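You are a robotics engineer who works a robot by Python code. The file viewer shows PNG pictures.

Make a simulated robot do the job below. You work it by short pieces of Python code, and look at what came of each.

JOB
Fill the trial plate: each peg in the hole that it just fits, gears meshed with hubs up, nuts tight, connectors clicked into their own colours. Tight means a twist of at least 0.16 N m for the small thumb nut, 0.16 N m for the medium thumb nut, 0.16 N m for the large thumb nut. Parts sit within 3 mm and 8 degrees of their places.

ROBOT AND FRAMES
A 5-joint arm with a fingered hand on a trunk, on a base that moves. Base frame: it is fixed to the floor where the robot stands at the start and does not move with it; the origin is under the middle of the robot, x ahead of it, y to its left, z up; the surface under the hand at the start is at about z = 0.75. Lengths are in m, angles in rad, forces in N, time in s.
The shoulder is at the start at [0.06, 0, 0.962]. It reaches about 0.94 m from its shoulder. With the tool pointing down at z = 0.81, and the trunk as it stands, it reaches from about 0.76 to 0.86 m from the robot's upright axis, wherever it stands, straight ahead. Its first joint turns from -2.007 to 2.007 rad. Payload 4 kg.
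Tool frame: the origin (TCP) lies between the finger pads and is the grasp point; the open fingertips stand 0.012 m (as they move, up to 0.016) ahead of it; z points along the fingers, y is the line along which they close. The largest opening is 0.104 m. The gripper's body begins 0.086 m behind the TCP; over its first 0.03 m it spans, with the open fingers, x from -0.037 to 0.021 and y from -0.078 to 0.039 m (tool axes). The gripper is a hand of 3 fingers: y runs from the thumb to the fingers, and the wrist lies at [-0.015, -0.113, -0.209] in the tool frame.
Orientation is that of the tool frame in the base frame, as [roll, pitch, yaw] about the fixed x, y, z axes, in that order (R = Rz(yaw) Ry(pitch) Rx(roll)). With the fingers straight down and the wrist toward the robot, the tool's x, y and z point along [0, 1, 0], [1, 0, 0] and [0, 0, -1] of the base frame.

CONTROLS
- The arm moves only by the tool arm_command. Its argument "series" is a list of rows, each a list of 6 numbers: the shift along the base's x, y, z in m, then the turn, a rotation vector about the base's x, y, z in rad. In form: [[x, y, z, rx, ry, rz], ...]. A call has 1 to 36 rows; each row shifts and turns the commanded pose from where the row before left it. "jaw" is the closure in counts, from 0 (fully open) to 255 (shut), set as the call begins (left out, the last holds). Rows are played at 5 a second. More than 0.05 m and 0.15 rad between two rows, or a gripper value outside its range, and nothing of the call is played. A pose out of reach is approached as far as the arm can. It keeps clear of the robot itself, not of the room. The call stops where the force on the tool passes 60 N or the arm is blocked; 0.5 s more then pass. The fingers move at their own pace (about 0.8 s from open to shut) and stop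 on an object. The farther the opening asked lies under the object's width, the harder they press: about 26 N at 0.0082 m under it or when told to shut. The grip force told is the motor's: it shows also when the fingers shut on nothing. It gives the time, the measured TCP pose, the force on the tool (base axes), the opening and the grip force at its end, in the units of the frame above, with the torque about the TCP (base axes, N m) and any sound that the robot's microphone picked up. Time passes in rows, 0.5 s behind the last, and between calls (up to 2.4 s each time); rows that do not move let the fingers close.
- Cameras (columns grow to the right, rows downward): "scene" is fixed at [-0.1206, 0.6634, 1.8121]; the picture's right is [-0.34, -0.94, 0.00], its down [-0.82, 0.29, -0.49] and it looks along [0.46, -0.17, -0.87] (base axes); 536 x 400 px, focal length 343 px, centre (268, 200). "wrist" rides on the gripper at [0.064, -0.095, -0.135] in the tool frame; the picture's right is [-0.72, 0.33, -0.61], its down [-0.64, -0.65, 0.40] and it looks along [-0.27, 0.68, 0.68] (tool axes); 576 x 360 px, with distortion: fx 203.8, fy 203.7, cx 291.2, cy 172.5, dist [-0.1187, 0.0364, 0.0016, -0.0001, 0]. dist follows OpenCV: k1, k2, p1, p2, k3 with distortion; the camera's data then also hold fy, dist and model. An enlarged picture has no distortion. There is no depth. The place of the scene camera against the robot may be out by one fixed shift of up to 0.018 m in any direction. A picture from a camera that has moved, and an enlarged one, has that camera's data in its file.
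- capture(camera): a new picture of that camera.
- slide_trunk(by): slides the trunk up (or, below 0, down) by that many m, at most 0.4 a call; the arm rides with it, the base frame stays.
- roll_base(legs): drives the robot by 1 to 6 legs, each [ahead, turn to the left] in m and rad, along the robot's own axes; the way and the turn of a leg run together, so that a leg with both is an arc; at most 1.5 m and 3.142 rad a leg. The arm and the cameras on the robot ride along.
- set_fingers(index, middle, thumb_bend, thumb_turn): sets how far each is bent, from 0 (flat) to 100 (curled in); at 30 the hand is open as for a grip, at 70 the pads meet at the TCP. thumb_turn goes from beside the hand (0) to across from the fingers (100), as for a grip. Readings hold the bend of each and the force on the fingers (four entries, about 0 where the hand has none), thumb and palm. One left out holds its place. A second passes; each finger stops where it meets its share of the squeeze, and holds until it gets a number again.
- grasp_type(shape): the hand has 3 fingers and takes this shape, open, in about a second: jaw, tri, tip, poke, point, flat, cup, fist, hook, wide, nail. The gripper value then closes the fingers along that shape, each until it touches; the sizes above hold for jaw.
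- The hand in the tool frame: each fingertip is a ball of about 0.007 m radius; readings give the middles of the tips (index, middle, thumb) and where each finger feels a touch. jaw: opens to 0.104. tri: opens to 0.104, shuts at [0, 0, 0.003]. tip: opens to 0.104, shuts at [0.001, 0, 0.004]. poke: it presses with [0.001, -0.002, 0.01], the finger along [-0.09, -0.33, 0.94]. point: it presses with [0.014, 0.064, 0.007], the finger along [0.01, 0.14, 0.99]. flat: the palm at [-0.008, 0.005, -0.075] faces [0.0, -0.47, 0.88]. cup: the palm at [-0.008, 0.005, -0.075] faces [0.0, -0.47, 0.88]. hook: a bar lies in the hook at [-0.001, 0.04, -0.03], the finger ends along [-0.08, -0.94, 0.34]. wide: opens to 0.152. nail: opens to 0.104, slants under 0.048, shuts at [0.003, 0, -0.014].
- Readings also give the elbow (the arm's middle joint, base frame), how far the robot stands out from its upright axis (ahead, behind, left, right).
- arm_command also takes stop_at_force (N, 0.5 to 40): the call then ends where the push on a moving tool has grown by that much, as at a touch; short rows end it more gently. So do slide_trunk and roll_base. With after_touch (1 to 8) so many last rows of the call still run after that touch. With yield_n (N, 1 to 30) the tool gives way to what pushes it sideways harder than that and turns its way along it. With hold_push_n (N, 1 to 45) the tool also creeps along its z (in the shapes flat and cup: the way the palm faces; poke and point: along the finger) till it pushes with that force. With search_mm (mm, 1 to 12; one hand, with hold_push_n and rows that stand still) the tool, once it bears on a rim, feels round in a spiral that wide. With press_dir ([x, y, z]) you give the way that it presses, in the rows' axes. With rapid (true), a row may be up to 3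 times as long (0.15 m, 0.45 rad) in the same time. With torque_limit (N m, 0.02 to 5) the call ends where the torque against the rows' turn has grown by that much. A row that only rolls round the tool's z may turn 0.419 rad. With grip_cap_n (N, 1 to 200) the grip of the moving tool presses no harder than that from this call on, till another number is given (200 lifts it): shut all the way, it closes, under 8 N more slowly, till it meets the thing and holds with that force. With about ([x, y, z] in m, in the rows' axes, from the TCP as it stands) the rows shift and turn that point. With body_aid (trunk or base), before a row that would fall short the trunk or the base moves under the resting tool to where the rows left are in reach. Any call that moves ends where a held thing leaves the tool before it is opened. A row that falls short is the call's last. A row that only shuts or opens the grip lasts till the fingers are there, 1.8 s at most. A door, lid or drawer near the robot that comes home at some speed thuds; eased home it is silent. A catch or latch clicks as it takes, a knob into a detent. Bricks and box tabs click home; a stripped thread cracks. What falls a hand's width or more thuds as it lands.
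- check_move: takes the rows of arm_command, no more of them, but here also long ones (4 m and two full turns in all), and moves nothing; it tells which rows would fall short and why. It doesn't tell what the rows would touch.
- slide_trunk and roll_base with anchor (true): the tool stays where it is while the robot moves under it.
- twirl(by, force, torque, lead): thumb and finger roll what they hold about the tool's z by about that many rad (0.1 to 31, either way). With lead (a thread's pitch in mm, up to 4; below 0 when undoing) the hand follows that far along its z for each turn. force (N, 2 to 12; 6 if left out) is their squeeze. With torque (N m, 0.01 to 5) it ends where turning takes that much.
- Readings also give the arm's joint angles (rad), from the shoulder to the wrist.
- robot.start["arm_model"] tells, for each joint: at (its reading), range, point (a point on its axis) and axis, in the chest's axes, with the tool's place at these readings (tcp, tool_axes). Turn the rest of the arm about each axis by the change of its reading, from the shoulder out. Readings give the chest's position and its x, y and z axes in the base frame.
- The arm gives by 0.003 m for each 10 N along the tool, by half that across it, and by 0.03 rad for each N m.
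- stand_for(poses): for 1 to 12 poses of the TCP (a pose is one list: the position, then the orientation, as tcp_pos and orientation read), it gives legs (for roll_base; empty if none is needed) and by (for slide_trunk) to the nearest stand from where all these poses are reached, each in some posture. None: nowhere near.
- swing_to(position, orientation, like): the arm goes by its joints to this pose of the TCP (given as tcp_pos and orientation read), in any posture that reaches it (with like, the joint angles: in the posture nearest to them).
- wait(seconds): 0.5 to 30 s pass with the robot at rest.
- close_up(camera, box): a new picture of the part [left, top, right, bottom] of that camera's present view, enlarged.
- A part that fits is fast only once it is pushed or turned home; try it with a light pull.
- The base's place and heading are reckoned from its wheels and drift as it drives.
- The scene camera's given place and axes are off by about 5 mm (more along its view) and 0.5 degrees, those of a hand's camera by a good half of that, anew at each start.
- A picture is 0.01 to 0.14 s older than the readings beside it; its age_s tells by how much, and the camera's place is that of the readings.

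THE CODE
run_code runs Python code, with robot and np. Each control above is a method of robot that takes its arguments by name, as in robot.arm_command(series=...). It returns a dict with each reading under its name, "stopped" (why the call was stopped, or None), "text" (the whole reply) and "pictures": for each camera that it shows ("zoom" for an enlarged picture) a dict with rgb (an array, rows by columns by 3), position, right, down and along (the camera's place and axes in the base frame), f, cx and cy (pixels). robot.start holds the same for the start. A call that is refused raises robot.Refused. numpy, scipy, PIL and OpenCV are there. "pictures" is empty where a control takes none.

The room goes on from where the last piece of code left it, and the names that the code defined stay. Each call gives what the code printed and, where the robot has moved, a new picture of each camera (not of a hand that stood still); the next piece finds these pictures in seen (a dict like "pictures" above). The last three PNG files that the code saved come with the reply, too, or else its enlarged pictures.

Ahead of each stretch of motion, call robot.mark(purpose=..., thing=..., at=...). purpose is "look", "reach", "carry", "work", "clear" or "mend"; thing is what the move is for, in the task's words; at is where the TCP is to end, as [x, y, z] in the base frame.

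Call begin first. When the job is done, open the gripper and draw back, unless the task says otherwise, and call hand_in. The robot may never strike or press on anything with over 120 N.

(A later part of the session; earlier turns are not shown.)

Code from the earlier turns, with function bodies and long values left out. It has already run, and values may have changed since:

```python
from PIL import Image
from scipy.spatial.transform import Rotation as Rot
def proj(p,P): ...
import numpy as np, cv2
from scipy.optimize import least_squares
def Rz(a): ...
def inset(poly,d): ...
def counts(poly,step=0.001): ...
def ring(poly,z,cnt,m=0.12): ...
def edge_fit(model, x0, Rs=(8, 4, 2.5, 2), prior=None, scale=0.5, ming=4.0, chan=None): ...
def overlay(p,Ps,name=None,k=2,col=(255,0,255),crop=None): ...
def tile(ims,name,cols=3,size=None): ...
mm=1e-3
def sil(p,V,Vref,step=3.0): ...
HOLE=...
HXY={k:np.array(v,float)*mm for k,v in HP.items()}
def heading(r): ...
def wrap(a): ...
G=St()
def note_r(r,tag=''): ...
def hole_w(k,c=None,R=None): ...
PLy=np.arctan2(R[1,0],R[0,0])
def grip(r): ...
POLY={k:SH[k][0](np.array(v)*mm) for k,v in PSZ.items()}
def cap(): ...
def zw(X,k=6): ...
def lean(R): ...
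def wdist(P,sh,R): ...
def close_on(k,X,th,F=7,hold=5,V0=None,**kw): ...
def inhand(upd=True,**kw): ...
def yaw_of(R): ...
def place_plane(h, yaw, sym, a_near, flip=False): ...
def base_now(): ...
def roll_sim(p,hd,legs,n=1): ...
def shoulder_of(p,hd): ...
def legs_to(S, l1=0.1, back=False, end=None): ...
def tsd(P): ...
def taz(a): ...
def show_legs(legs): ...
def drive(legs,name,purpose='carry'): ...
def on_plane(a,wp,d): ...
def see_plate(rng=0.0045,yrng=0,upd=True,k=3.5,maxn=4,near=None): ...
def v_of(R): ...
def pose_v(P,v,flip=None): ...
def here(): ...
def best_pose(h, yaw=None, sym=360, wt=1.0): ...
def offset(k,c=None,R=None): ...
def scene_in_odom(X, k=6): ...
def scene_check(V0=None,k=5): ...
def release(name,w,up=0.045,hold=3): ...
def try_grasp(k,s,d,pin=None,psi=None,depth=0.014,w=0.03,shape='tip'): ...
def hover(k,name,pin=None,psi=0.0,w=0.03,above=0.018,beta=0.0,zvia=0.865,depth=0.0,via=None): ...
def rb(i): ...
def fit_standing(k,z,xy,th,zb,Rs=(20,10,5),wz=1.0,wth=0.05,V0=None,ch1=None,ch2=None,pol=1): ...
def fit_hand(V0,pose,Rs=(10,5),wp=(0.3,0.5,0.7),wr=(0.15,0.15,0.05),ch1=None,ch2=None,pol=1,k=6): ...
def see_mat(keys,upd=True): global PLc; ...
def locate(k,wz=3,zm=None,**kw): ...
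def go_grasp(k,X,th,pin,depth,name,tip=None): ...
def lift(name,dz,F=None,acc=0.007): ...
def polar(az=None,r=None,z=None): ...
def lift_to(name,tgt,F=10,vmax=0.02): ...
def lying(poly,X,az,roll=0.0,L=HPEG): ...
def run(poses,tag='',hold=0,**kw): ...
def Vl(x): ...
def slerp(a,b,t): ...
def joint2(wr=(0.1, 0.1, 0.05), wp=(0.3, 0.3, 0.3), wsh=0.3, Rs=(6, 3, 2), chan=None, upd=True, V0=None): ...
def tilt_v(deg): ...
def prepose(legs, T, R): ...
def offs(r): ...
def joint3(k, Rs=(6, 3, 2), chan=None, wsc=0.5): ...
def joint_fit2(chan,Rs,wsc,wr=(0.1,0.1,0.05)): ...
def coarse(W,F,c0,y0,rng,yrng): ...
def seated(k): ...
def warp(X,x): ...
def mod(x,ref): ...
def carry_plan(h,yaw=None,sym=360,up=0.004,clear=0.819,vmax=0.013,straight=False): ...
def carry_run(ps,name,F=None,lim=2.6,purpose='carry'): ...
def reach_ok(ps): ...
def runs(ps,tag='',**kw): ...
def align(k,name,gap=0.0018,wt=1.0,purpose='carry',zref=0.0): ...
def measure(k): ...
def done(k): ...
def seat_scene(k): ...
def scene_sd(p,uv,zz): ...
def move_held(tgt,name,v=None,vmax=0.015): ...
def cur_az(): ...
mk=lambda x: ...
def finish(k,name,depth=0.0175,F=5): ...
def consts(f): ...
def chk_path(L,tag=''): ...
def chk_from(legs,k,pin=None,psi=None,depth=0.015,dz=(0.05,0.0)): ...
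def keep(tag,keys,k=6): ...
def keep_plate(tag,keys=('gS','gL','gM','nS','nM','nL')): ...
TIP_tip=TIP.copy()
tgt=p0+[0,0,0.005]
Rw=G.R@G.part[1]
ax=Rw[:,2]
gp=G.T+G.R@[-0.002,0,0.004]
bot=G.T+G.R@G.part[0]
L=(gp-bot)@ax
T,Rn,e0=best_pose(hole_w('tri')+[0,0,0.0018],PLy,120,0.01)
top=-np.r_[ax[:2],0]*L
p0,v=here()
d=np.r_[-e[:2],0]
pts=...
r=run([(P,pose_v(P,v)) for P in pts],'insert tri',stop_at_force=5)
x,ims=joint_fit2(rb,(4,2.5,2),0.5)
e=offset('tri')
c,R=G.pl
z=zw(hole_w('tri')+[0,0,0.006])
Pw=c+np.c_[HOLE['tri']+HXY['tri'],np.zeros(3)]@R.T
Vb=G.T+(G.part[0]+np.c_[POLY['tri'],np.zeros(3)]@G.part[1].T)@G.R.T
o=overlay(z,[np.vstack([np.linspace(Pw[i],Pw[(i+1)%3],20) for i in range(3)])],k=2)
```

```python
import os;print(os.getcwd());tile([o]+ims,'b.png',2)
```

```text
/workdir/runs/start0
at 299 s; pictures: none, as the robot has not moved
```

View /workdir/runs/start0/b.png

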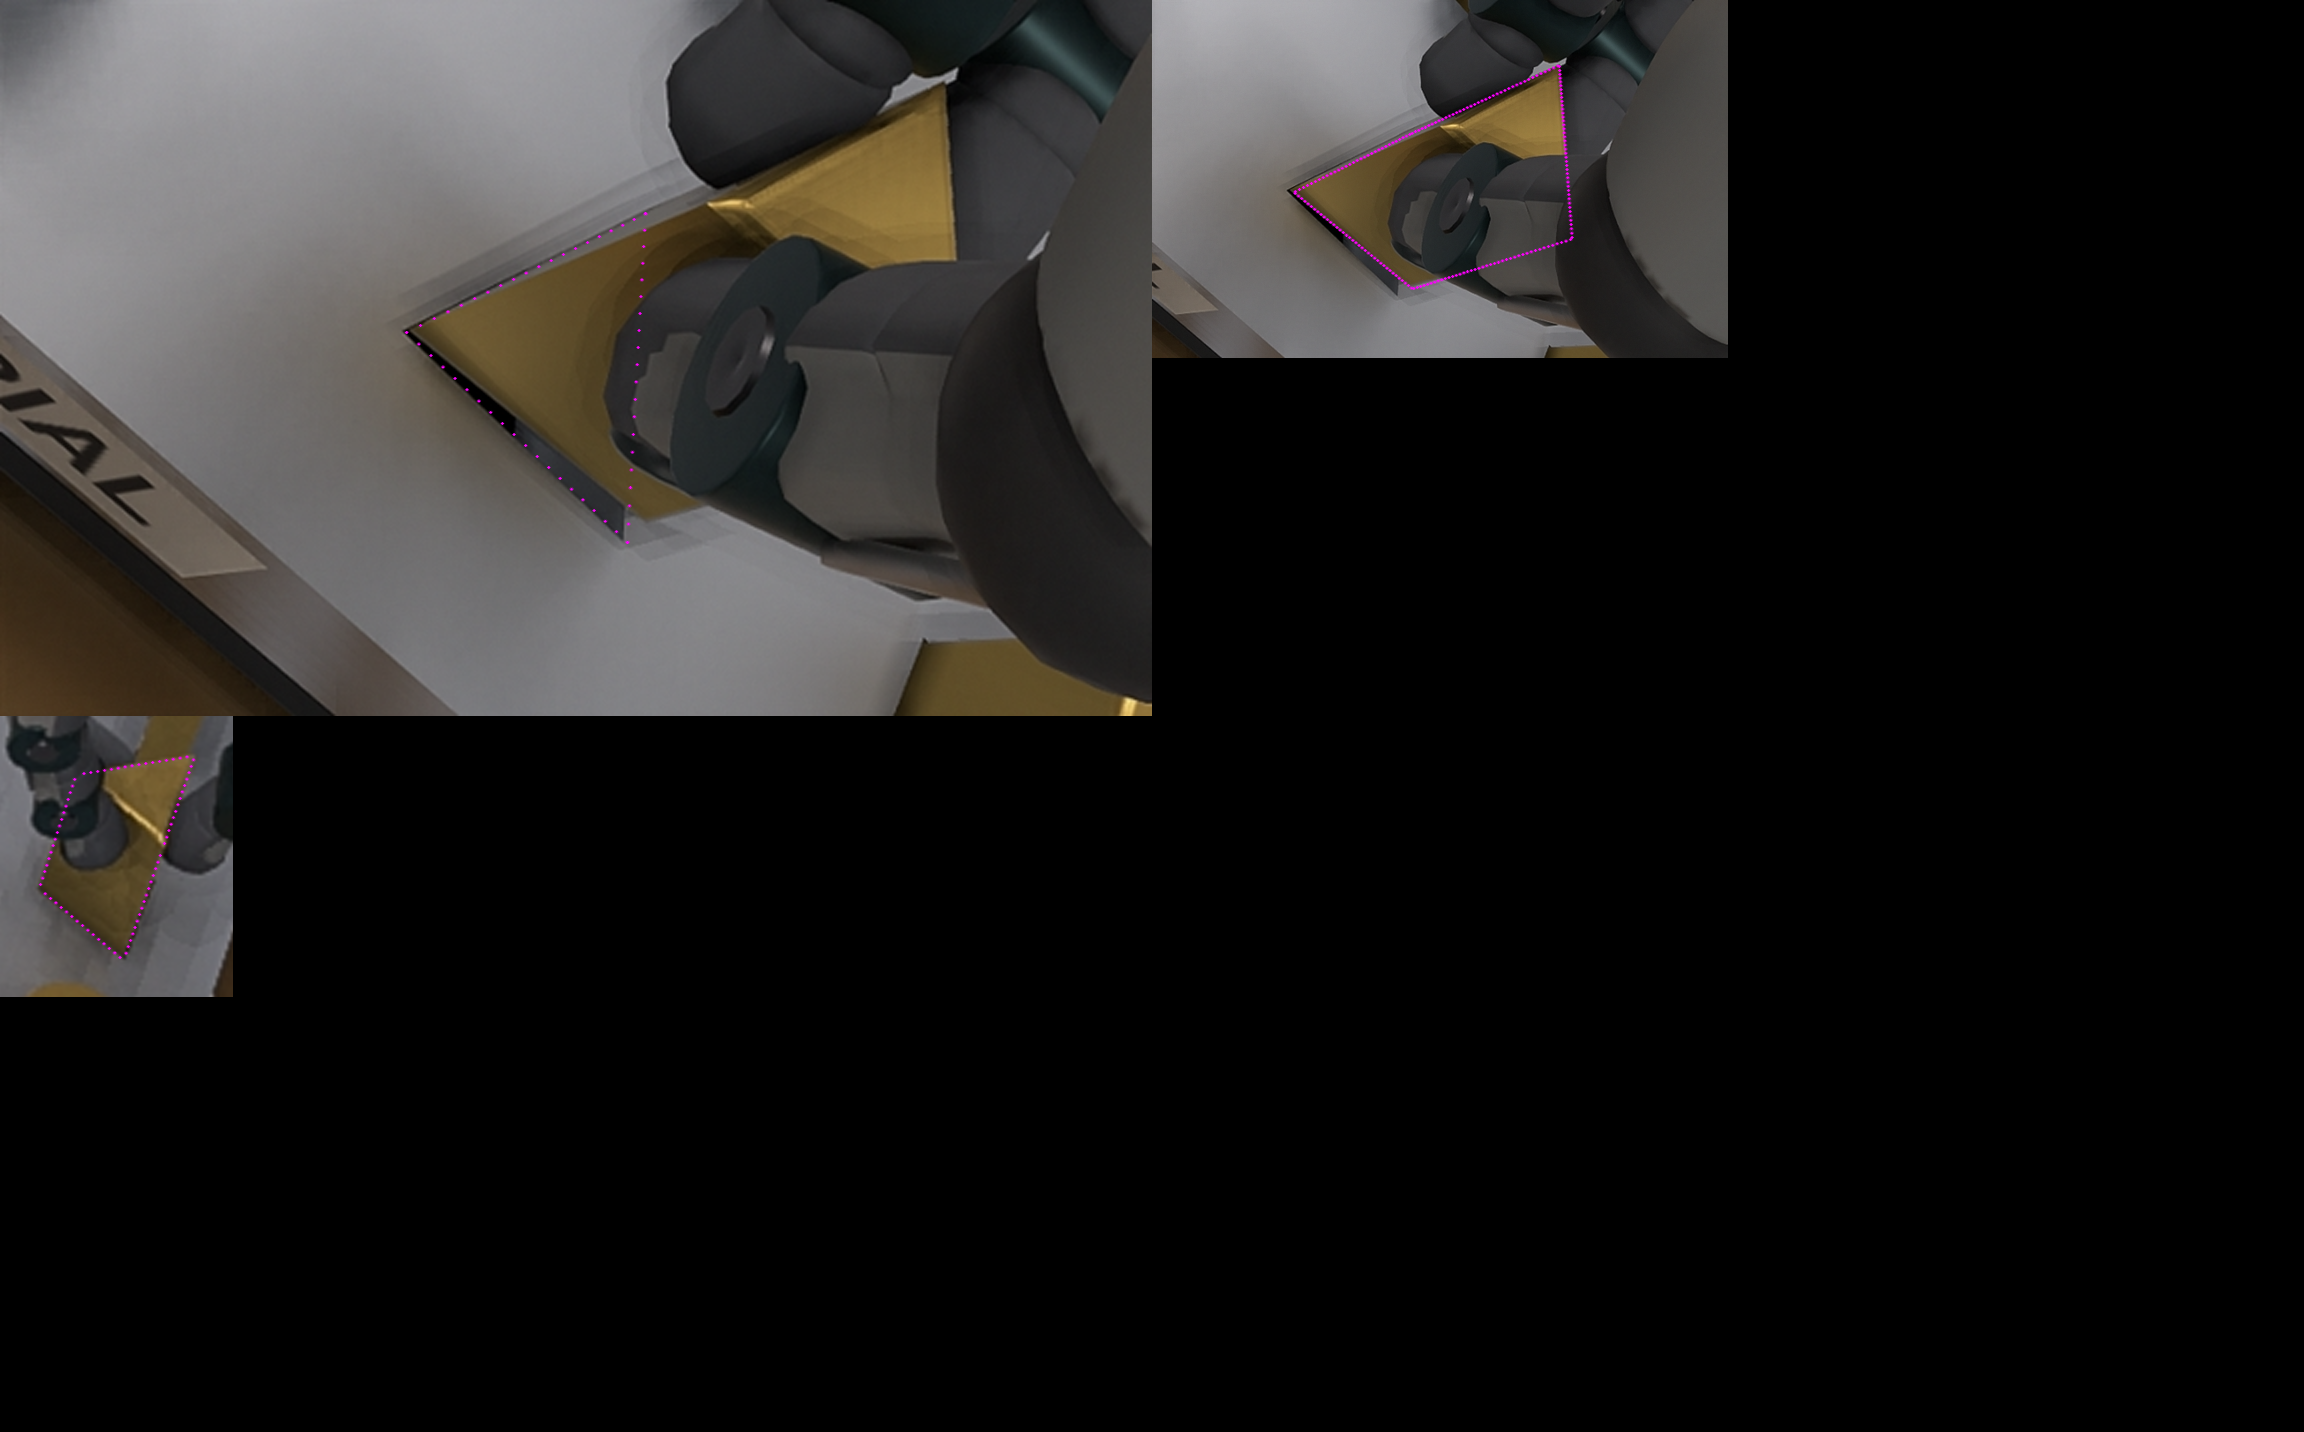

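```python
Rw=G.R@G.part[1];ax=Rw[:,2];top=-np.r_[ax[:2],0]*0.033
p0,v=here();G.z_mouth=p0[2]-e[2];d=G.pl[1]@np.array([-0.0011,-0.0008,0])
pts=[p0+d+[0,0,0.0004]]+[p0+d+[0,0,-e[2]-h*mm]+top*f for h,f in((1.2,0),(2.6,0.05),(4,0.3),(5.5,0.6),(7.5,0.9),(10,1.1),(12.5,1.2),(15,1.2),(17,1.2))]
robot.mark(purpose='carry',thing='triangular peg',at=pts[-1].tolist())
r=run([(P,pose_v(P,v)) for P in pts],'insert tri',stop_at_force=7);print(r['stopped'],(G.z_mouth-G.cmd[0][2])/mm);grip(r);cap()
tile([zw(G.T+G.R@[0,0,0.015])['rgb'],cv2.resize(scene_in_odom(G.T)['rgb'][130:290,190:350],None,fx=3,fy=3,interpolation=cv2.INTER_CUBIC)],'a.png',2)
```

```text
None 17.0002551168289
w 0.0079 F 11.2 tips [[5.5, 6.2, 2.2], [-11.7, 10.5, 4.2], [0.3, -12.8, 3.1]] touch [[4.0, 3.5, 4.3], [-8.8, 7.8, 2.4], [0.0, -8.3, 3.3]] ff [11.2, 11.4, 0.0, 0.0, 10.2, 0.1] f [0.6, 1.5, 4.7] tq [0.04, 0.05, 0.0]
at 302 s; pictures: scene, wrist, a.png
```

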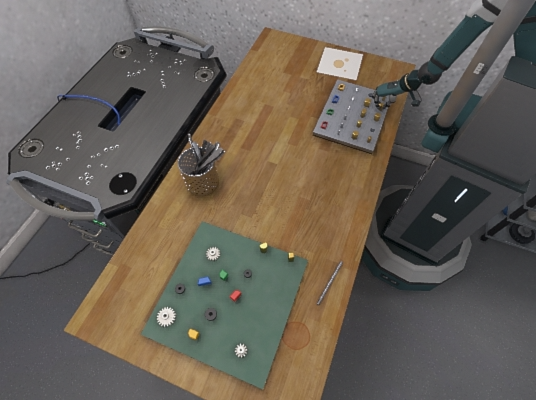

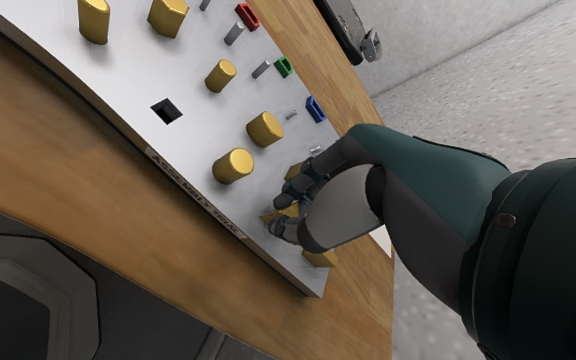

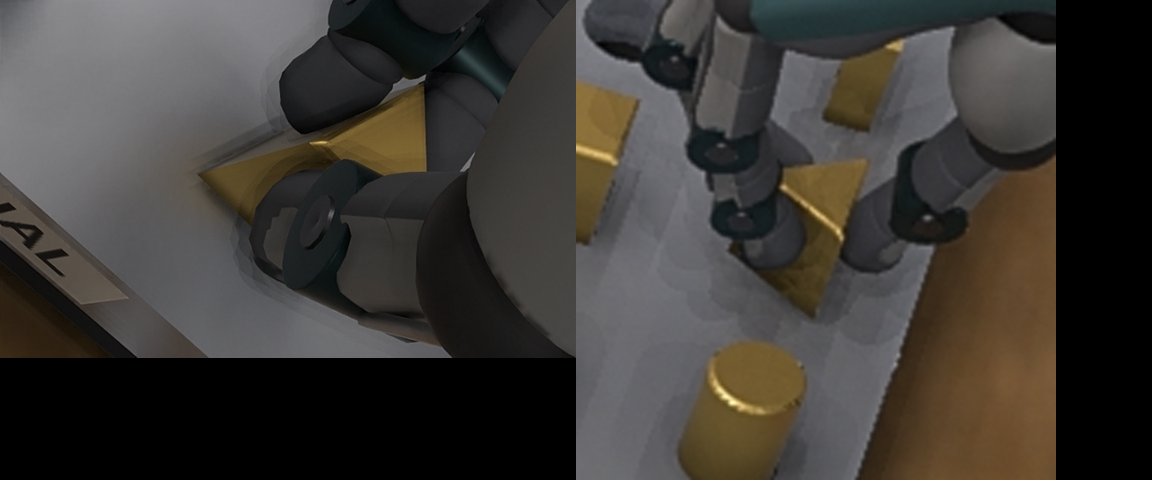

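```python
release('triangular peg',0.028,up=0.05,hold=2); done('tri');cap()
TIP=TIP_tip.copy()
tile([seat_scene('tri'),zw(hole_w('tri')+[0,0,0.012])['rgb']],'a.png',2)
print(tsd(G.sh),taz(heading(G.r)),tsd(np.r_[base_now()[0],0]))
```

```text
tri seat x,y,height,heading [-0.14 -0.3  26.42  0.25] 105 105
[[ 0.4998 -0.0139]] -99.09640826293573 [[ 0.4399 -0.0044]]
at 305 s; pictures: scene, wrist, a.png
```

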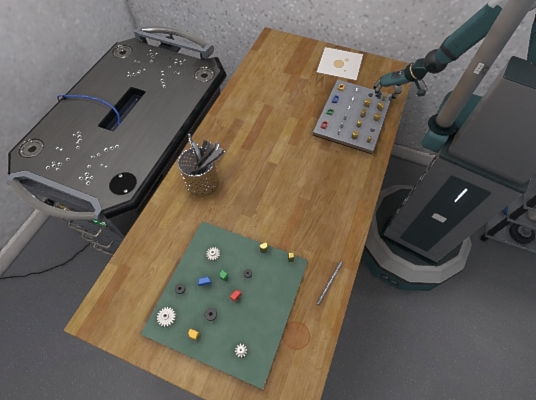

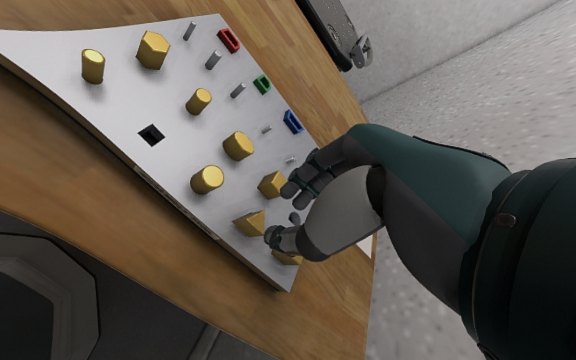

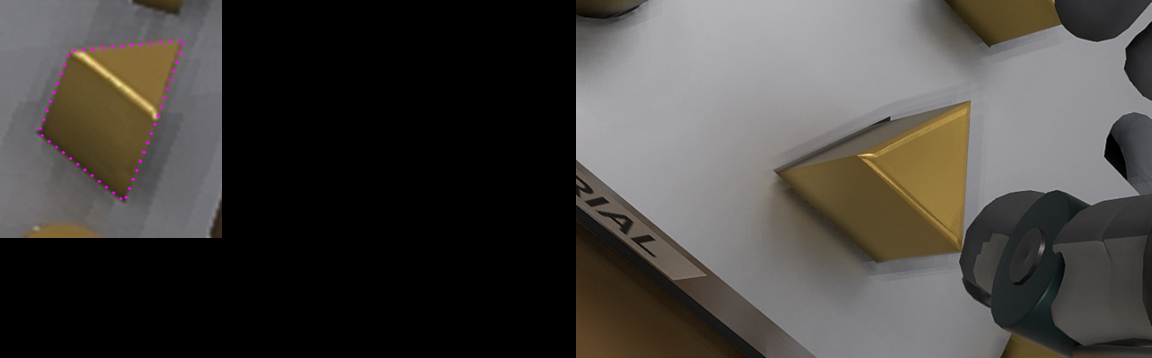

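```python
for turn in(50,54):
    for pin in(0,):
        chk_from([[0,np.radians(turn)]],'sq16',pin=pin)
try_grasp('sq16',0.484,0.037,pin=0,w=0.028)
```

```text
[[0, np.float64(0.8726646259971648)]] sh [[0.485 0.035]] a 52.9 J1 102.0 psi -24.6 wrist 0.653
 8 every row is in reach
[[0, np.float64(0.9424777960769379)]] sh [[0.482 0.038]] a 53.0 J1 98.1 psi -24.7 wrist 0.648
 8 every row is in reach
sq16 (0.484, 0.037) a 53.0 psi -24.7 wrist 0.65 {'D': 31.7}
at 305 s; pictures: scene, wrist
```

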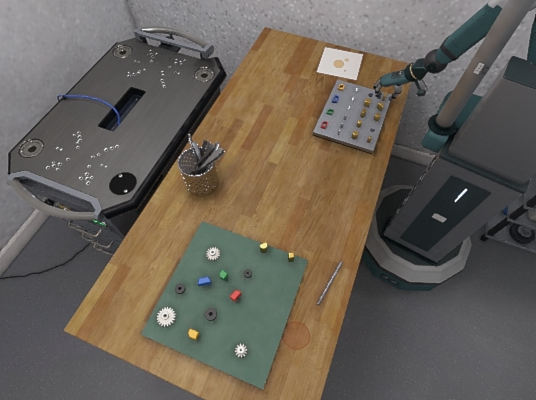

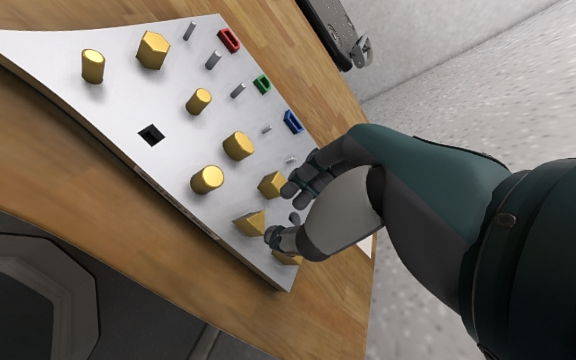

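```python
drive([[0,np.radians(50)]],'small square peg','reach')
note_r(robot.grasp_type(shape='tip'),'shape')
hover('sq16','small square peg',pin=0,w=0.028)
see_mat(['sq16'])
X,th=locate('sq16',zm=G.zm,wz=5,Rs=(8,4))
tile(list(G.ims)+[G.im],'a.png',3)
```

```text
legs [[0.0, 0.873]] axis s 0.44 0.44 d -0.0 -0.0 end [ 0.44  -0.004] heading -49.1
 hand [[0.4, 0.4], [0.23, 0.34]]
drove None t 2.7 landed off [0.1 0.1] 0.55 [0.3326, -0.2988, -0.001] [0.3317, -0.3013, 1.0415]
psi -24.7 a 52.9 J1 101.5 wrist 0.65 14
mat [-2.97  1.52 -0.35  0.07] 81 110 0.29
sq16 off [ 0.02  0.05 -0.01  0.11] 103 139 0.23
at 312 s; pictures: scene, wrist, a.png
```

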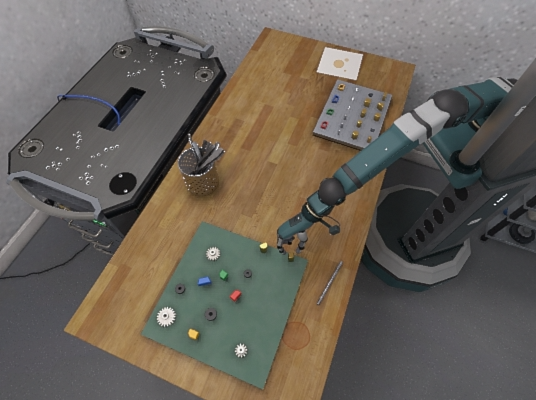

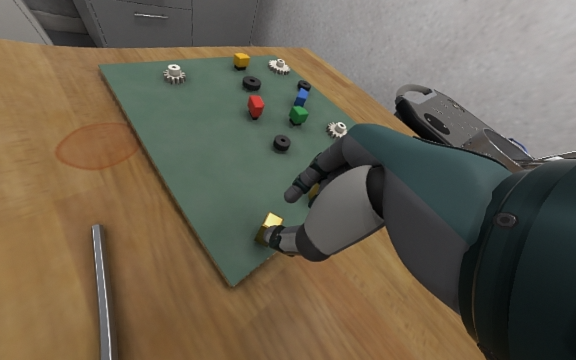

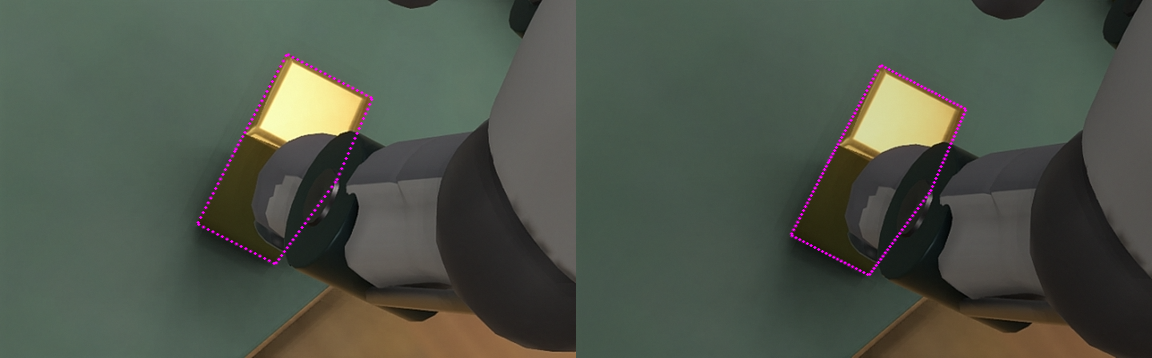

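```python
KK=keep('sqhover',['red','blue','green','yellow','gM','nS','gS','nL','nM','gL'])
go_grasp('sq16',X,th,0,0.015,'small square peg')
close_on('sq16',X,th,F=7,hold=3);I=[G.im]
lift('small square peg',0.058,F=12); inhand(); print(offs(G.r));I.append(G.im)
a,wp,T,R=place_plane(hole_w('sq16'),PLy,90,cur_az()-np.radians(118))
print('a',taz(a),'hole',tsd(hole_w('sq16')))
for d in(0.09,0.07,0.05):
    S,t=on_plane(a,wp,d);print(d,tsd(S).round(3),round(t,3),wdist(T,np.r_[S[:2],G.sh[2]],R).round(3))
S,t=on_plane(a,wp,0.07)
for l1 in(0.0,0.08):
    legs=legs_to(S,l1,back=True);show_legs(legs)
tile(I,'a.png',2)
```

```text
move [ -3.1   1.2 -32.8] psi -24.7
w 0.0121 F 7.2 tips [[1.0, 12.4, 3.7], [-9.5, -2.6, -54.0], [0.5, -14.0, 3.3]] touch [[0.8, 6.9, 3.7], None, [0.1, -9.3, 2.1]] ff [6.7, 0.0, 0.1, 0.1, 6.8, 0.0] f [0.05, -0.18, 0.31] tq [0.03, 0.01, 0.02]
inhand d [ 0.7  -0.98 -2.47 -6.2   0.02  1.39] o [-9.06 -5.3  27.58] lean [1.4 6. ] yaw -11.8 92 177 0.24
w 0.0124 F 11.5 tips [[1.7, 10.6, 3.2], [-8.4, -2.2, -59.4], [0.5, -14.0, 3.3]] touch [[0.7, 6.9, 4.7], None, [-0.2, -8.9, 3.1]] ff [11.1, 0.1, 0.1, 0.0, 11.1, 0.0] f [0.3, -0.4, -0.9] tq [0.02, 0.02, 0.01]
inhand d [-1.43  1.53  1.39 -1.44 -2.21  0.6 ] o [-11.24  -4.27  28.62] lean [-0.4  7.8] yaw -10.9 71 176 0.16
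[[-1.0, -3.7, 1.5], [-0.7, 5.1, -0.2]]
a -68.50447019648648 hole [[0.4526 0.3785]]
0.09 [[-0.195  0.09 ]] 0.546 0.55
0.07 [[-0.246  0.07 ]] 0.601 0.604
0.05 [[-0.297  0.05 ]] 0.655 0.658
legs [[-0.0, -0.83], [-0.753, 0.0]] axis s -0.31 0.44 d -0.0 0.08 end [-0.305  0.076] heading -96.1
 hand [[0.09, 0.69], [0.39, 0.77], [0.02, 0.81], [-0.35, 0.85]]
legs [[-0.08, -0.877], [-0.682, 0.0]] axis s -0.31 0.44 d -0.03 0.08 end [-0.305  0.079] heading -98.8
 hand [[0.07, 0.68], [0.36, 0.75], [0.02, 0.81], [-0.32, 0.86]]
at 317 s; pictures: scene, wrist, a.png
```

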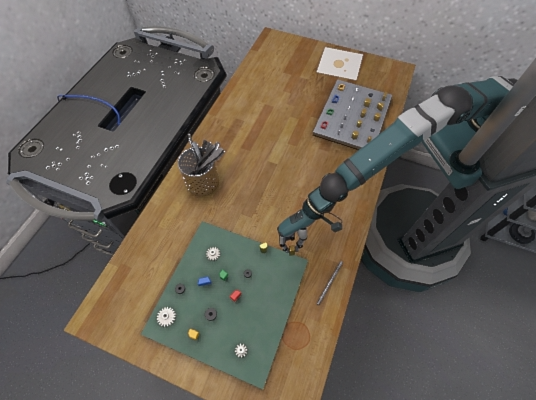

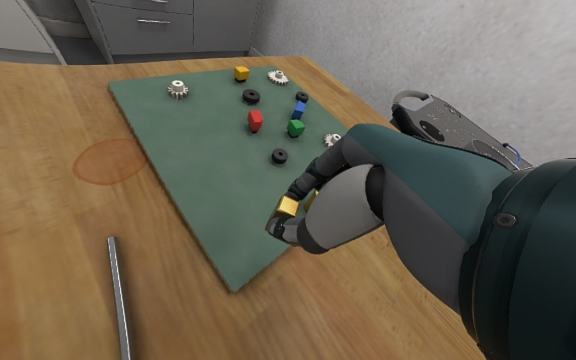

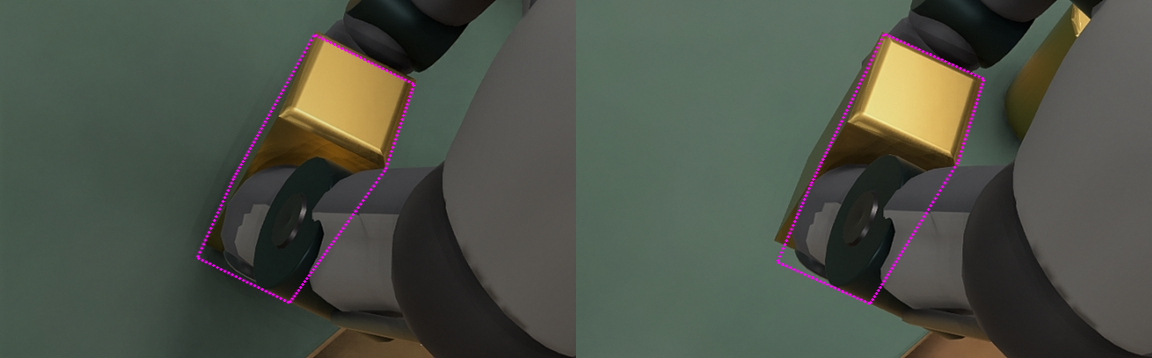

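```python
def occl(z,tips=None,grow=1.0):
    # mask of picture parts that the fingers may hide (True = free), from the hand's own colours: not used for brass
    return None
G.part=(G.R.T@(X+[0,0,0.058]-G.T),G.R.T@Rz(th));p_nom=G.part;print(p_nom[0]/mm)
def fit_hand2(V0,pose,top=None,wp=(0.3,0.3,1.0),wr=(0.6,0.15,0.1),Rs=(10,5,3,2),chan=None,pol=1,ming=2):
    o,R=pose;mid=V0.mean(0);cm=o+R@mid;z=zw(G.T+G.R@cm)
    def ps(x):
        Rn=Rot.from_rotvec(np.radians(x[3:])).as_matrix()@R;return cm+x[:3]*mm-Rn@mid,Rn
    def W(x,P): a,b=ps(x);return G.T+(a+P@b.T)@G.R.T
    def mod(x,ref):
        L=[(z,*sil(z,W(x,V0),W(ref,V0),4),pol)]
        if top is not None:
            a,b=ps(x);L.append((z,W(x,top[0]),top[1]@(G.R@b).T,None))
        return L
    x,inf=edge_fit(mod,np.zeros(6),Rs=Rs,prior=lambda y:y*np.r_[wp,wr],ming=ming,chan=chan or rb)
    pp=ps(x);Rw=G.R@pp[1];print('hand2',x.round(2),'o',(pp[0]/mm).round(2),'lean',lean(Rw),'yaw',np.degrees(yaw_of(Rw)).round(1),inf['inl'],inf['of'],round(inf['med'],2),inf['sd'].round(2))
    return pp,overlay(z,[m[1] for m in mod(x,x)],k=2)
pin_=inset(POLY['sq16'],0.001);Pt,Tt,_=ring(pin_,0.042,counts(pin_,0.0005))
pp,im=fit_hand2(G.V0,p_nom,top=(Pt,Tt))
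z=zw(G.T+G.R@(p_nom[0]+p_nom[1]@[0,0,0.021]));Vw=G.T+(p_nom[0]+G.V0@p_nom[1].T)@G.R.T
tile([overlay(z,[sil(z,Vw,Vw,4)[0]],k=2),im],'a.png',2)
print(np.degrees(th))
```

```text
[-11.2062  -2.1093  29.31  ]
hand2 [ 1.15 -1.17 -0.49 -1.33  0.34  2.26] o [-9.94 -3.11 28.86] lean [ 0.2 -0.5] yaw -15.8 74 278 0.62 [0.19 0.26 0.44 0.2  0.1  0.36]
-13.192500702174806
at 317 s; pictures: none, as the robot has not moved
```

View /workdir/runs/start0/a.png

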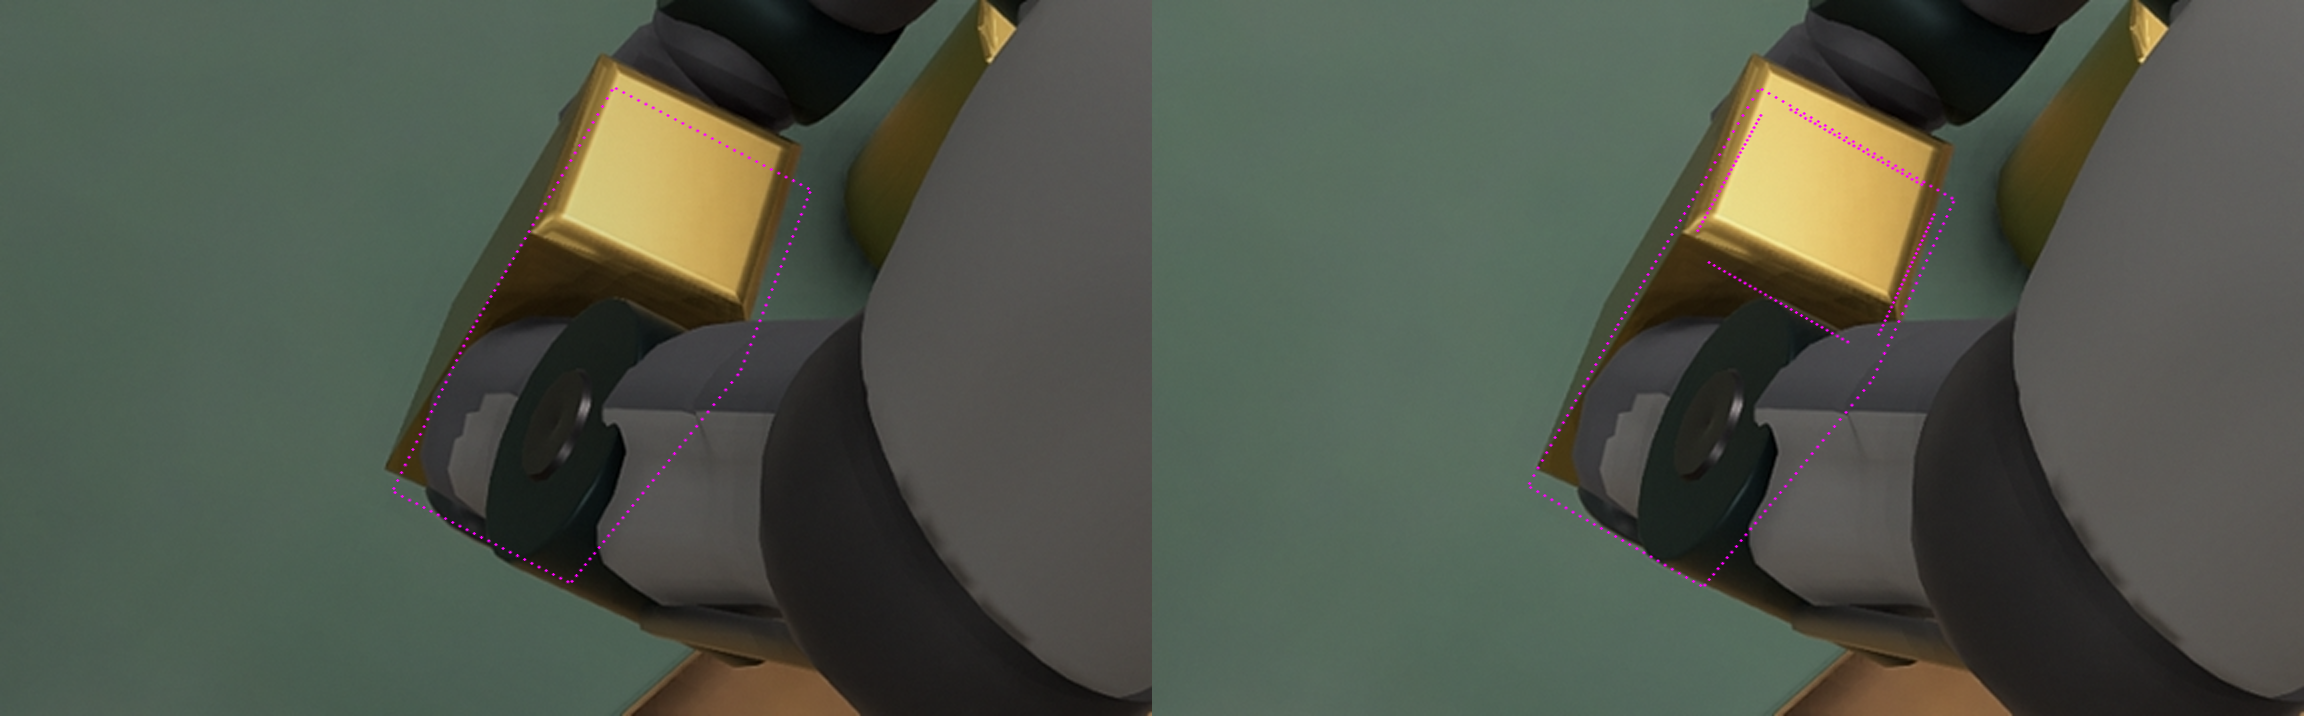

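```python
def pnp_hand(z,pts,uv,pose,wp=(0.2,0.2,0.5),wr=(0.1,0.1,0.1)):
    o,R=pose;pts=np.array(pts,float)*mm;uv=np.array(uv,float);mid=np.array([0,0,0.027]);cm=o+R@mid
    def ps(x):
        Rn=Rot.from_rotvec(np.radians(x[3:])).as_matrix()@R;return cm+x[:3]*mm-Rn@mid,Rn
    def f(x): a,b=ps(x);return np.r_[(proj(z,G.T+(a+pts@b.T)@G.R.T)-uv).ravel(),x*np.r_[wp,wr]]
    s=least_squares(f,np.zeros(6));pp=ps(s.x);Rw=G.R@pp[1]
    print('pnp',s.x.round(2),'res',s.fun[:-6].round(1),'lean',lean(Rw),'yaw',np.degrees(yaw_of(Rw)).round(1));return pp
pts=[(-8,8,41),(8,8,41),(-8,-8,41),(8,-8,41),(-8,-8,0.3),(-8,8,0.3)]
uv=np.array([(600,57),(801,146),(530,231),(748,320),(385,467),(453,301)])/2-0.25
pp=pnp_hand(z,pts,uv,p_nom)
pp2,im=fit_hand2(G.V0,pp,Rs=(3,2,2),wr=(0.3,0.3,0.3))
Image.fromarray(im).save('a.png')
```

```text
pnp [ 1.1   3.26  1.39  2.17  0.83 -3.82] res [ 0.4 -1.9 -1.1 -1.3  1.6 -0.3 -1.3  2.7  0.8 -0.1 -0.4  0.8] lean [1.  0.6] yaw -8.9
hand2 [ 0.56 -1.14 -1.57 -0.9   0.17 -0.15] o [-9.12 -0.02 29.28] lean [ 0.9 -0.4] yaw -9.0 103 166 0.13 [0.27 0.51 0.58 0.72 0.14 0.31]
at 317 s; pictures: a.png
```

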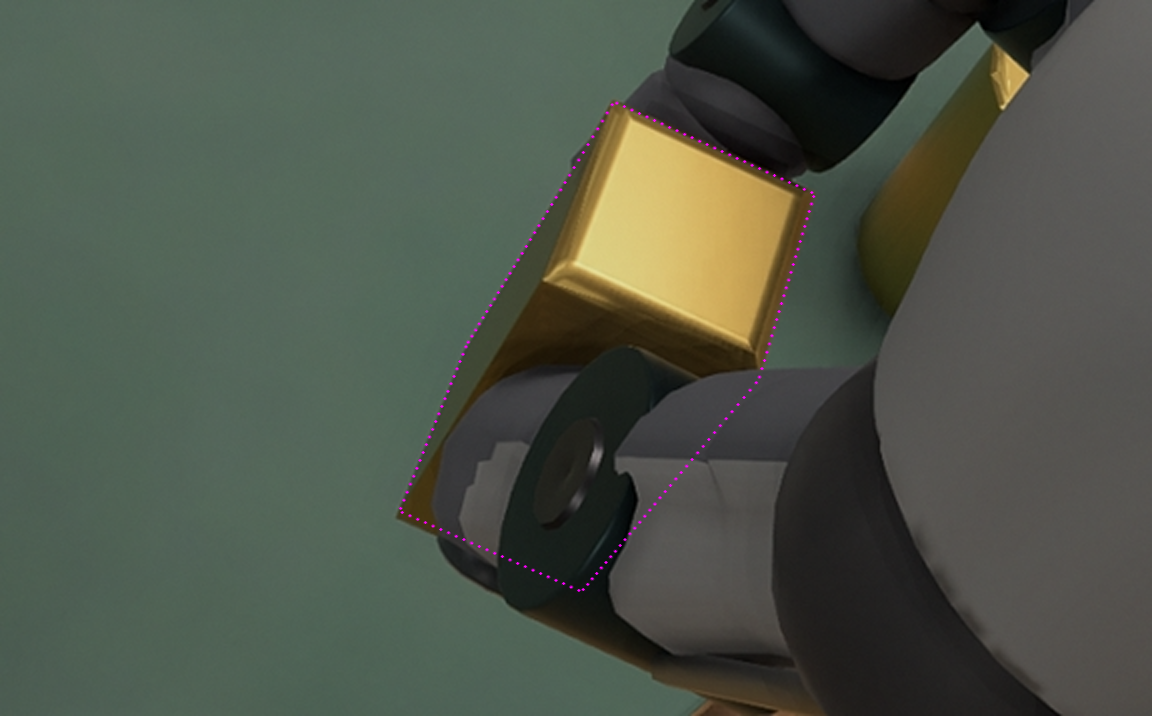

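```python
G.part=pp2
a,wp,T,R=place_plane(hole_w('sq16'),PLy,90,cur_az()-np.radians(118))
print('a',taz(a),'hole',tsd(hole_w('sq16')))
for d in(0.09,0.08,0.07):
    S,t=on_plane(a,wp,d);print(d,tsd(S).round(3),round(t,3),wdist(T,np.r_[S[:2],G.sh[2]],R).round(3))
S,t=on_plane(a,wp,0.08)
def hand_track(legs,P,n=6):
    p,hd=base_now();rel=Rz(-hd)@(P-np.r_[p,0]);tr=roll_sim(p,hd,legs,n)
    return np.array([tsd(np.r_[q,0]+Rz(h)@rel)[0] for q,h in tr]).round(2)
for l1 in(0.08,0.15):
    legs=legs_to(S,l1,back=True);show_legs(legs)
    for j1,r_ in((70,0.62),(62,0.62)):
        P=polar(heading(G.r)+np.radians(j1),r_);print(j1,r_,tsd(P).round(2),hand_track(legs,P,4).tolist())
```

```text
a -70.43373847733716 hole [[0.4526 0.3785]]
0.09 [[-0.265  0.09 ]] 0.636 0.638
0.08 [[-0.293  0.08 ]] 0.666 0.667
0.07 [[-0.321  0.07 ]] 0.696 0.697
legs [[-0.08, -0.881], [-0.73, 0.0]] axis s -0.35 0.44 d -0.03 0.09 end [-0.352  0.089] heading -99.0
 hand [[0.07, 0.68], [0.36, 0.75], [-0.0, 0.81], [-0.36, 0.87]]
70 0.62 [[0.26 0.61]] [[0.38, 0.63], [0.51, 0.61], [0.62, 0.57], [0.73, 0.51], [0.55, 0.54], [0.37, 0.56], [0.19, 0.59], [0.01, 0.62]]
62 0.62 [[0.34 0.64]] [[0.47, 0.63], [0.59, 0.6], [0.7, 0.54], [0.8, 0.46], [0.62, 0.49], [0.44, 0.52], [0.26, 0.55], [0.08, 0.57]]
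legs [[-0.15, -0.923], [-0.668, 0.0]] axis s -0.35 0.43 d -0.04 0.09 end [-0.352  0.092] heading -101.5
 hand [[0.05, 0.67], [0.33, 0.74], [0.0, 0.8], [-0.33, 0.87]]
70 0.62 [[0.26 0.61]] [[0.38, 0.62], [0.49, 0.59], [0.59, 0.55], [0.69, 0.48], [0.52, 0.51], [0.36, 0.54], [0.19, 0.58], [0.03, 0.61]]
62 0.62 [[0.34 0.64]] [[0.46, 0.62], [0.58, 0.58], [0.67, 0.51], [0.76, 0.43], [0.59, 0.46], [0.43, 0.49], [0.27, 0.53], [0.1, 0.56]]
at 317 s; pictures: none, as the robot has not moved
```

```python
print({k:v for k,v in G.r.items() if 'out' in k or 'stand' in k})
def legs3(S,hend,back=False,l1=0.0,l3=0.0):
    # turn (or arc), straight, turn (or arc), ending with the shoulder at S and the table heading hend (deg)
    p,hd=base_now();he=hd+np.radians(hend-taz(hd));sg=-1 if back else 1
    ax=np.r_[S[:2]]-0.06*np.array([np.cos(he),np.sin(he)]);dv=(ax-p)*sg;t0=wrap(np.arctan2(dv[1],dv[0])-hd)
    def L(x): return [[sg*l1,float(x[0])],[float(x[1]),0.0],[sg*l3,float(wrap(he-hd-x[0]))]]
    s=least_squares(lambda x:shoulder_of(*roll_sim(p,hd,L(x))[-1])[:2]-S[:2],[t0,sg*np.linalg.norm(dv)]);return L(s.x)
a,wp,T,R=place_plane(hole_w('sq16'),PLy,90,cur_az()-np.radians(30))
print('a',taz(a))
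for d,he in((0.0,-75),(-0.015,-80)):
    S,t=on_plane(a,wp,d);print(d,tsd(S).round(3),round(t,3),wdist(T,np.r_[S[:2],G.sh[2]],R).round(3))
    legs=legs3(S,he);show_legs(legs);chk_path([prepose(legs,T+[0,0,z],R) for z in(0.045,-0.017)])
```

```text
{"joints allow a turn about the tool's z of": [0.0, 0.0], 'stands out': [0.286, 0.286, 0.805, 0.326]}
a 19.566261522662845
0.0 [[ 0.621 -0.   ]] 0.277 0.28
legs [[0.0, -0.823], [0.12, 0.0], [0.0, 0.362]] axis s 0.44 0.56 d -0.02 -0.0 end [ 0.563 -0.016] heading -75.0
 hand [[0.08, 0.69], [0.39, 0.77], [0.45, 0.77], [0.51, 0.76], [0.37, 0.74], [0.24, 0.69]]
 8 every row is in reach
-0.015 [[ 0.626 -0.015]] 0.293 0.296
legs [[0.0, -0.898], [0.126, 0.0], [0.0, 0.349]] axis s 0.44 0.57 d -0.03 -0.0 end [ 0.567 -0.025] heading -80.0
 hand [[0.11, 0.7], [0.45, 0.77], [0.51, 0.76], [0.57, 0.75], [0.44, 0.74], [0.31, 0.71]]
 8 every row is in reach
at 317 s; pictures: scene, wrist
```

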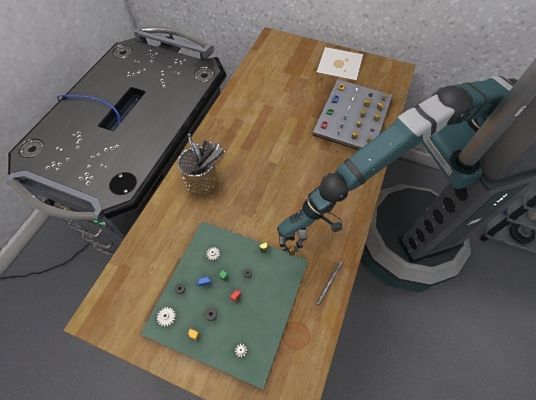

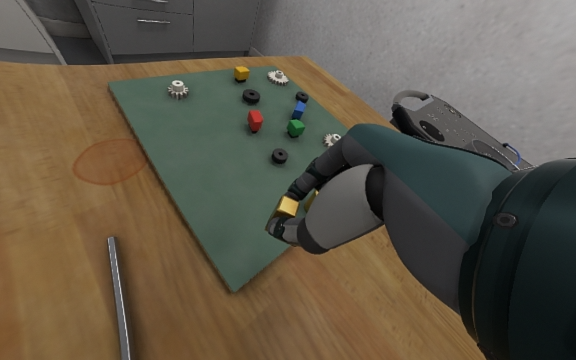

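```python
S,t=on_plane(a,wp,-0.012);legs=legs3(S,-80,l3=0.03);show_legs(legs)
Tp,Rp=prepose(legs,T,R);tgt=np.r_[Tp[:2],G.cmd[0][2]+0.003]
move_held(tgt,'small square peg',vmax=0.017)
drive(legs,'small square peg');cap();print(offs(G.r))
see_plate(rng=0.012,yrng=0.7);I=list(G.ims)
pp,im=fit_hand2(G.V0,G.part,Rs=(6,3,2),wr=(0.3,0.3,0.3));tile(I+[cv2.resize(im,None,fx=0.5,fy=0.5)],'a.png',3)
```

```text
legs [[0.0, -0.92], [0.095, 0.0], [0.03, 0.371]] axis s 0.44 0.57 d -0.02 -0.0 end [ 0.566 -0.022] heading -80.0
 hand [[0.12, 0.7], [0.46, 0.77], [0.51, 0.77], [0.56, 0.76], [0.43, 0.75], [0.3, 0.71]]
[[0.5, -3.9, 0.1], [0.1, 6.4, -1.0]]
legs [[0.0, -0.92], [0.095, 0.0], [0.03, 0.371]] axis s 0.44 0.57 d -0.02 -0.0 end [ 0.566 -0.022] heading -80.0
 hand [[0.3, 0.39], [0.48, 0.41], [0.53, 0.4], [0.58, 0.39], [0.51, 0.39], [0.45, 0.38]]
drove None t 5.0 landed off [ 0.3 -1.7] -0.35 [0.411, -0.3991, -0.554] [0.4114, -0.3987, 1.0424]
[[0.7, -4.7, -0.3], [1.0, 4.3, -0.2]]
plate shift [ 2.6  0.6 -0.2] yaw 0.28 tilt [-0.    0.02] score 1.22 655 667 0.16 sd [0.07 0.1  0.09]
hand2 [ 1.26 -0.69 -0.1   1.08  0.43  3.27] o [-7.7  -1.47 29.22] lean [ 2.5 -0.1] yaw -46.1 79 170 0.12 [0.36 0.53 0.78 0.47 0.18 0.3 ]
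at 328 s; pictures: scene, wrist, a.png
```

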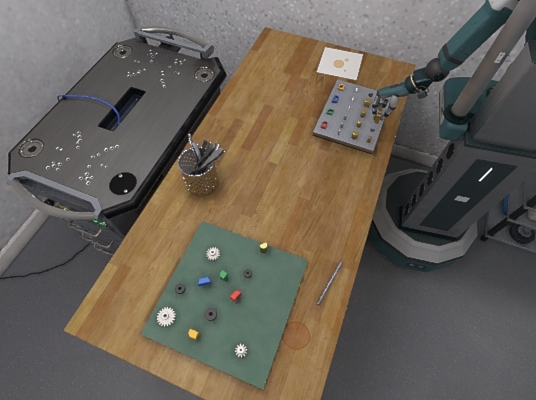

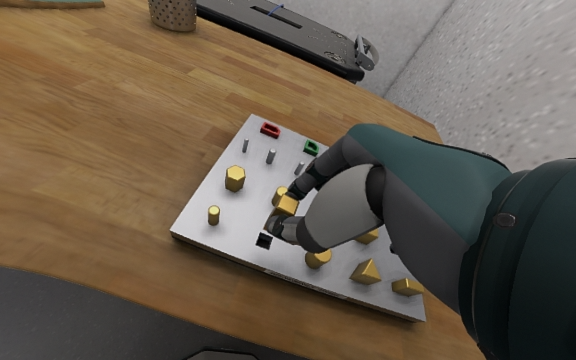

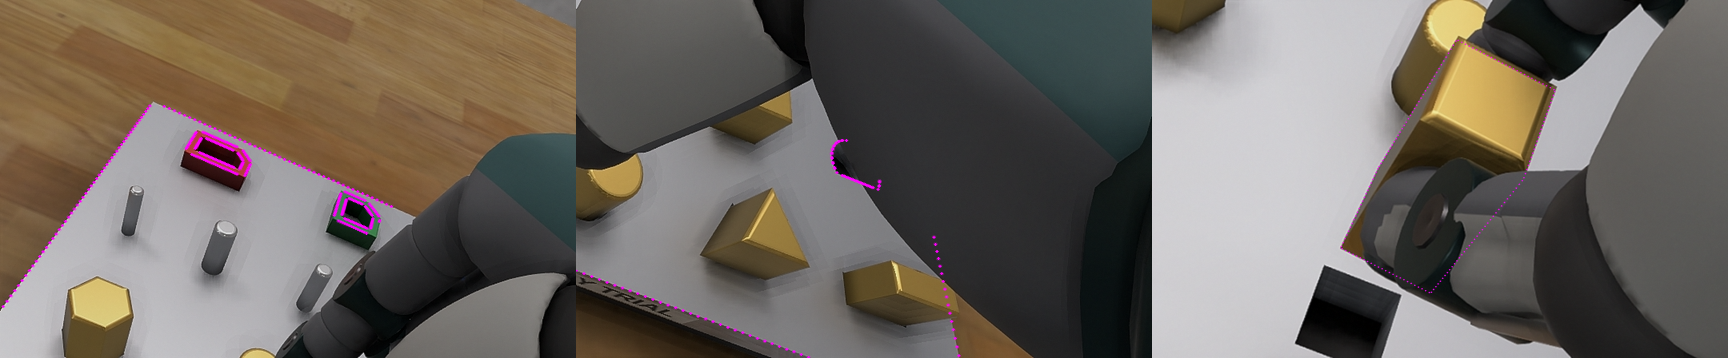

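```python
print(len(keep_plate('sq16')))
G.part=pp
x,ims=joint_fit2(rb,(6,3,2),0.5);x,ims=joint_fit2(rb,(3,2,2),0.5);e=offset('sq16')
def best_pose2(h,yaw=None,sym=360,wt=1.0,flip=None):
    # pose with the part's foot at h: least squares of heading error and wt*tilt
    o,Rp=G.part;v0=-Rp[:,2];e1=np.cross(v0,[0,1.,0]);e1/=np.linalg.norm(e1);e2=np.cross(v0,e1)
    def ps(x):
        v=v0+np.radians(x[0])*e1+np.radians(x[1])*e2;v/=np.linalg.norm(v);T=h-G.R@o
        for _ in range(4): R=pose_v(T,v,flip);T=h-R@o
        return T,R
    def he(R):
        if yaw is None: return 0.0
        s=np.radians(sym);return np.degrees((yaw_of(R@Rp)-yaw+s/2)%s-s/2)
    x=np.zeros(2);e0=he(ps(x)[1])
    if yaw is not None: x=least_squares(lambda x:np.r_[he(ps(x)[1]),x*wt],x,diff_step=None).x
    T,R=ps(x);print('heading error %.1f -> %.1f, tilt %.1f'%(e0,he(R),np.linalg.norm(x)));return T,R,e0
best_pose=best_pose2
for wt in(0.5,1,2): best_pose(hole_w('sq16')+[0,0,0.003],PLy,90,wt)
tile(ims,'a.png',2)
```

```text
2
joint [ 0.2   0.22  0.68 -0.97  0.28  0.27 -1.49] 198 320 0.25 sd [0.07 0.05 0.15 0.31 0.19 0.26 0.6 ]
joint [-0.1  -0.1  -0.27 -0.15 -0.35 -0.15 -0.17] 209 324 0.24 sd [0.07 0.05 0.12 0.31 0.15 0.25 0.41]
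bottom-hole [-2.95 -1.82 47.67] in plate axes [-1.02 -3.33 47.67] heading -4.7 lean [1.9 2.7]
heading error -1.4 -> -0.2, tilt 1.0
heading error -1.4 -> -0.6, tilt 0.7
heading error -1.4 -> -1.0, tilt 0.3
at 328 s; pictures: a.png
```

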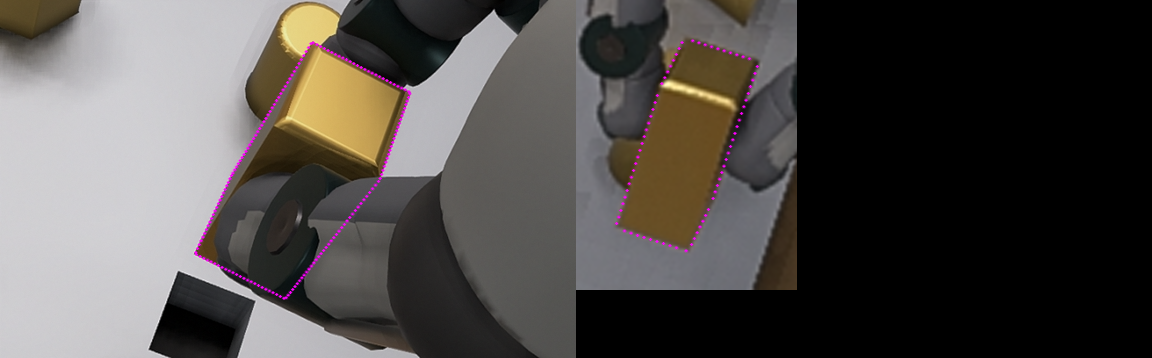

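```python
G.ims2=[];ps=carry_plan(hole_w('sq16'),PLy,90,up=0.004,vmax=0.014);carry_run(ps,'small square peg')
see_plate(rng=0.004);I=list(G.ims)
x,ims=joint_fit2(rb,(8,4,2),0.5);x,ims=joint_fit2(rb,(3,2,2),0.5);e=offset('sq16')
tile(ims+[zw(hole_w('sq16')+[0,0,0.012])['rgb']],'a.png',3)
```

```text
heading error -1.4 -> -0.6, tilt 0.7
8 rows
[[-0.1, -3.6, 0.1], [0.0, 4.8, -0.6]] 10.3
plate shift [-0.4  1.5 -0.6] yaw 0.04 tilt [-0.09 -0.13] score 1.22 532 554 0.18 sd [0.1  0.14 0.15]
joint [-0.14 -0.07  0.1  -0.26  0.14 -0.33 -0.28] 224 316 0.17 sd [0.07 0.05 0.12 0.25 0.11 0.23 0.32]
joint [-0.01  0.    0.01  0.    0.03  0.   -0.33] 228 316 0.17 sd [0.07 0.05 0.12 0.24 0.11 0.23 0.32]
bottom-hole [-0.1   0.06  2.66] in plate axes [-0.11 -0.03  2.66] heading -0.9 lean [-0.6  0.4]
at 330 s; pictures: scene, wrist, a.png
```

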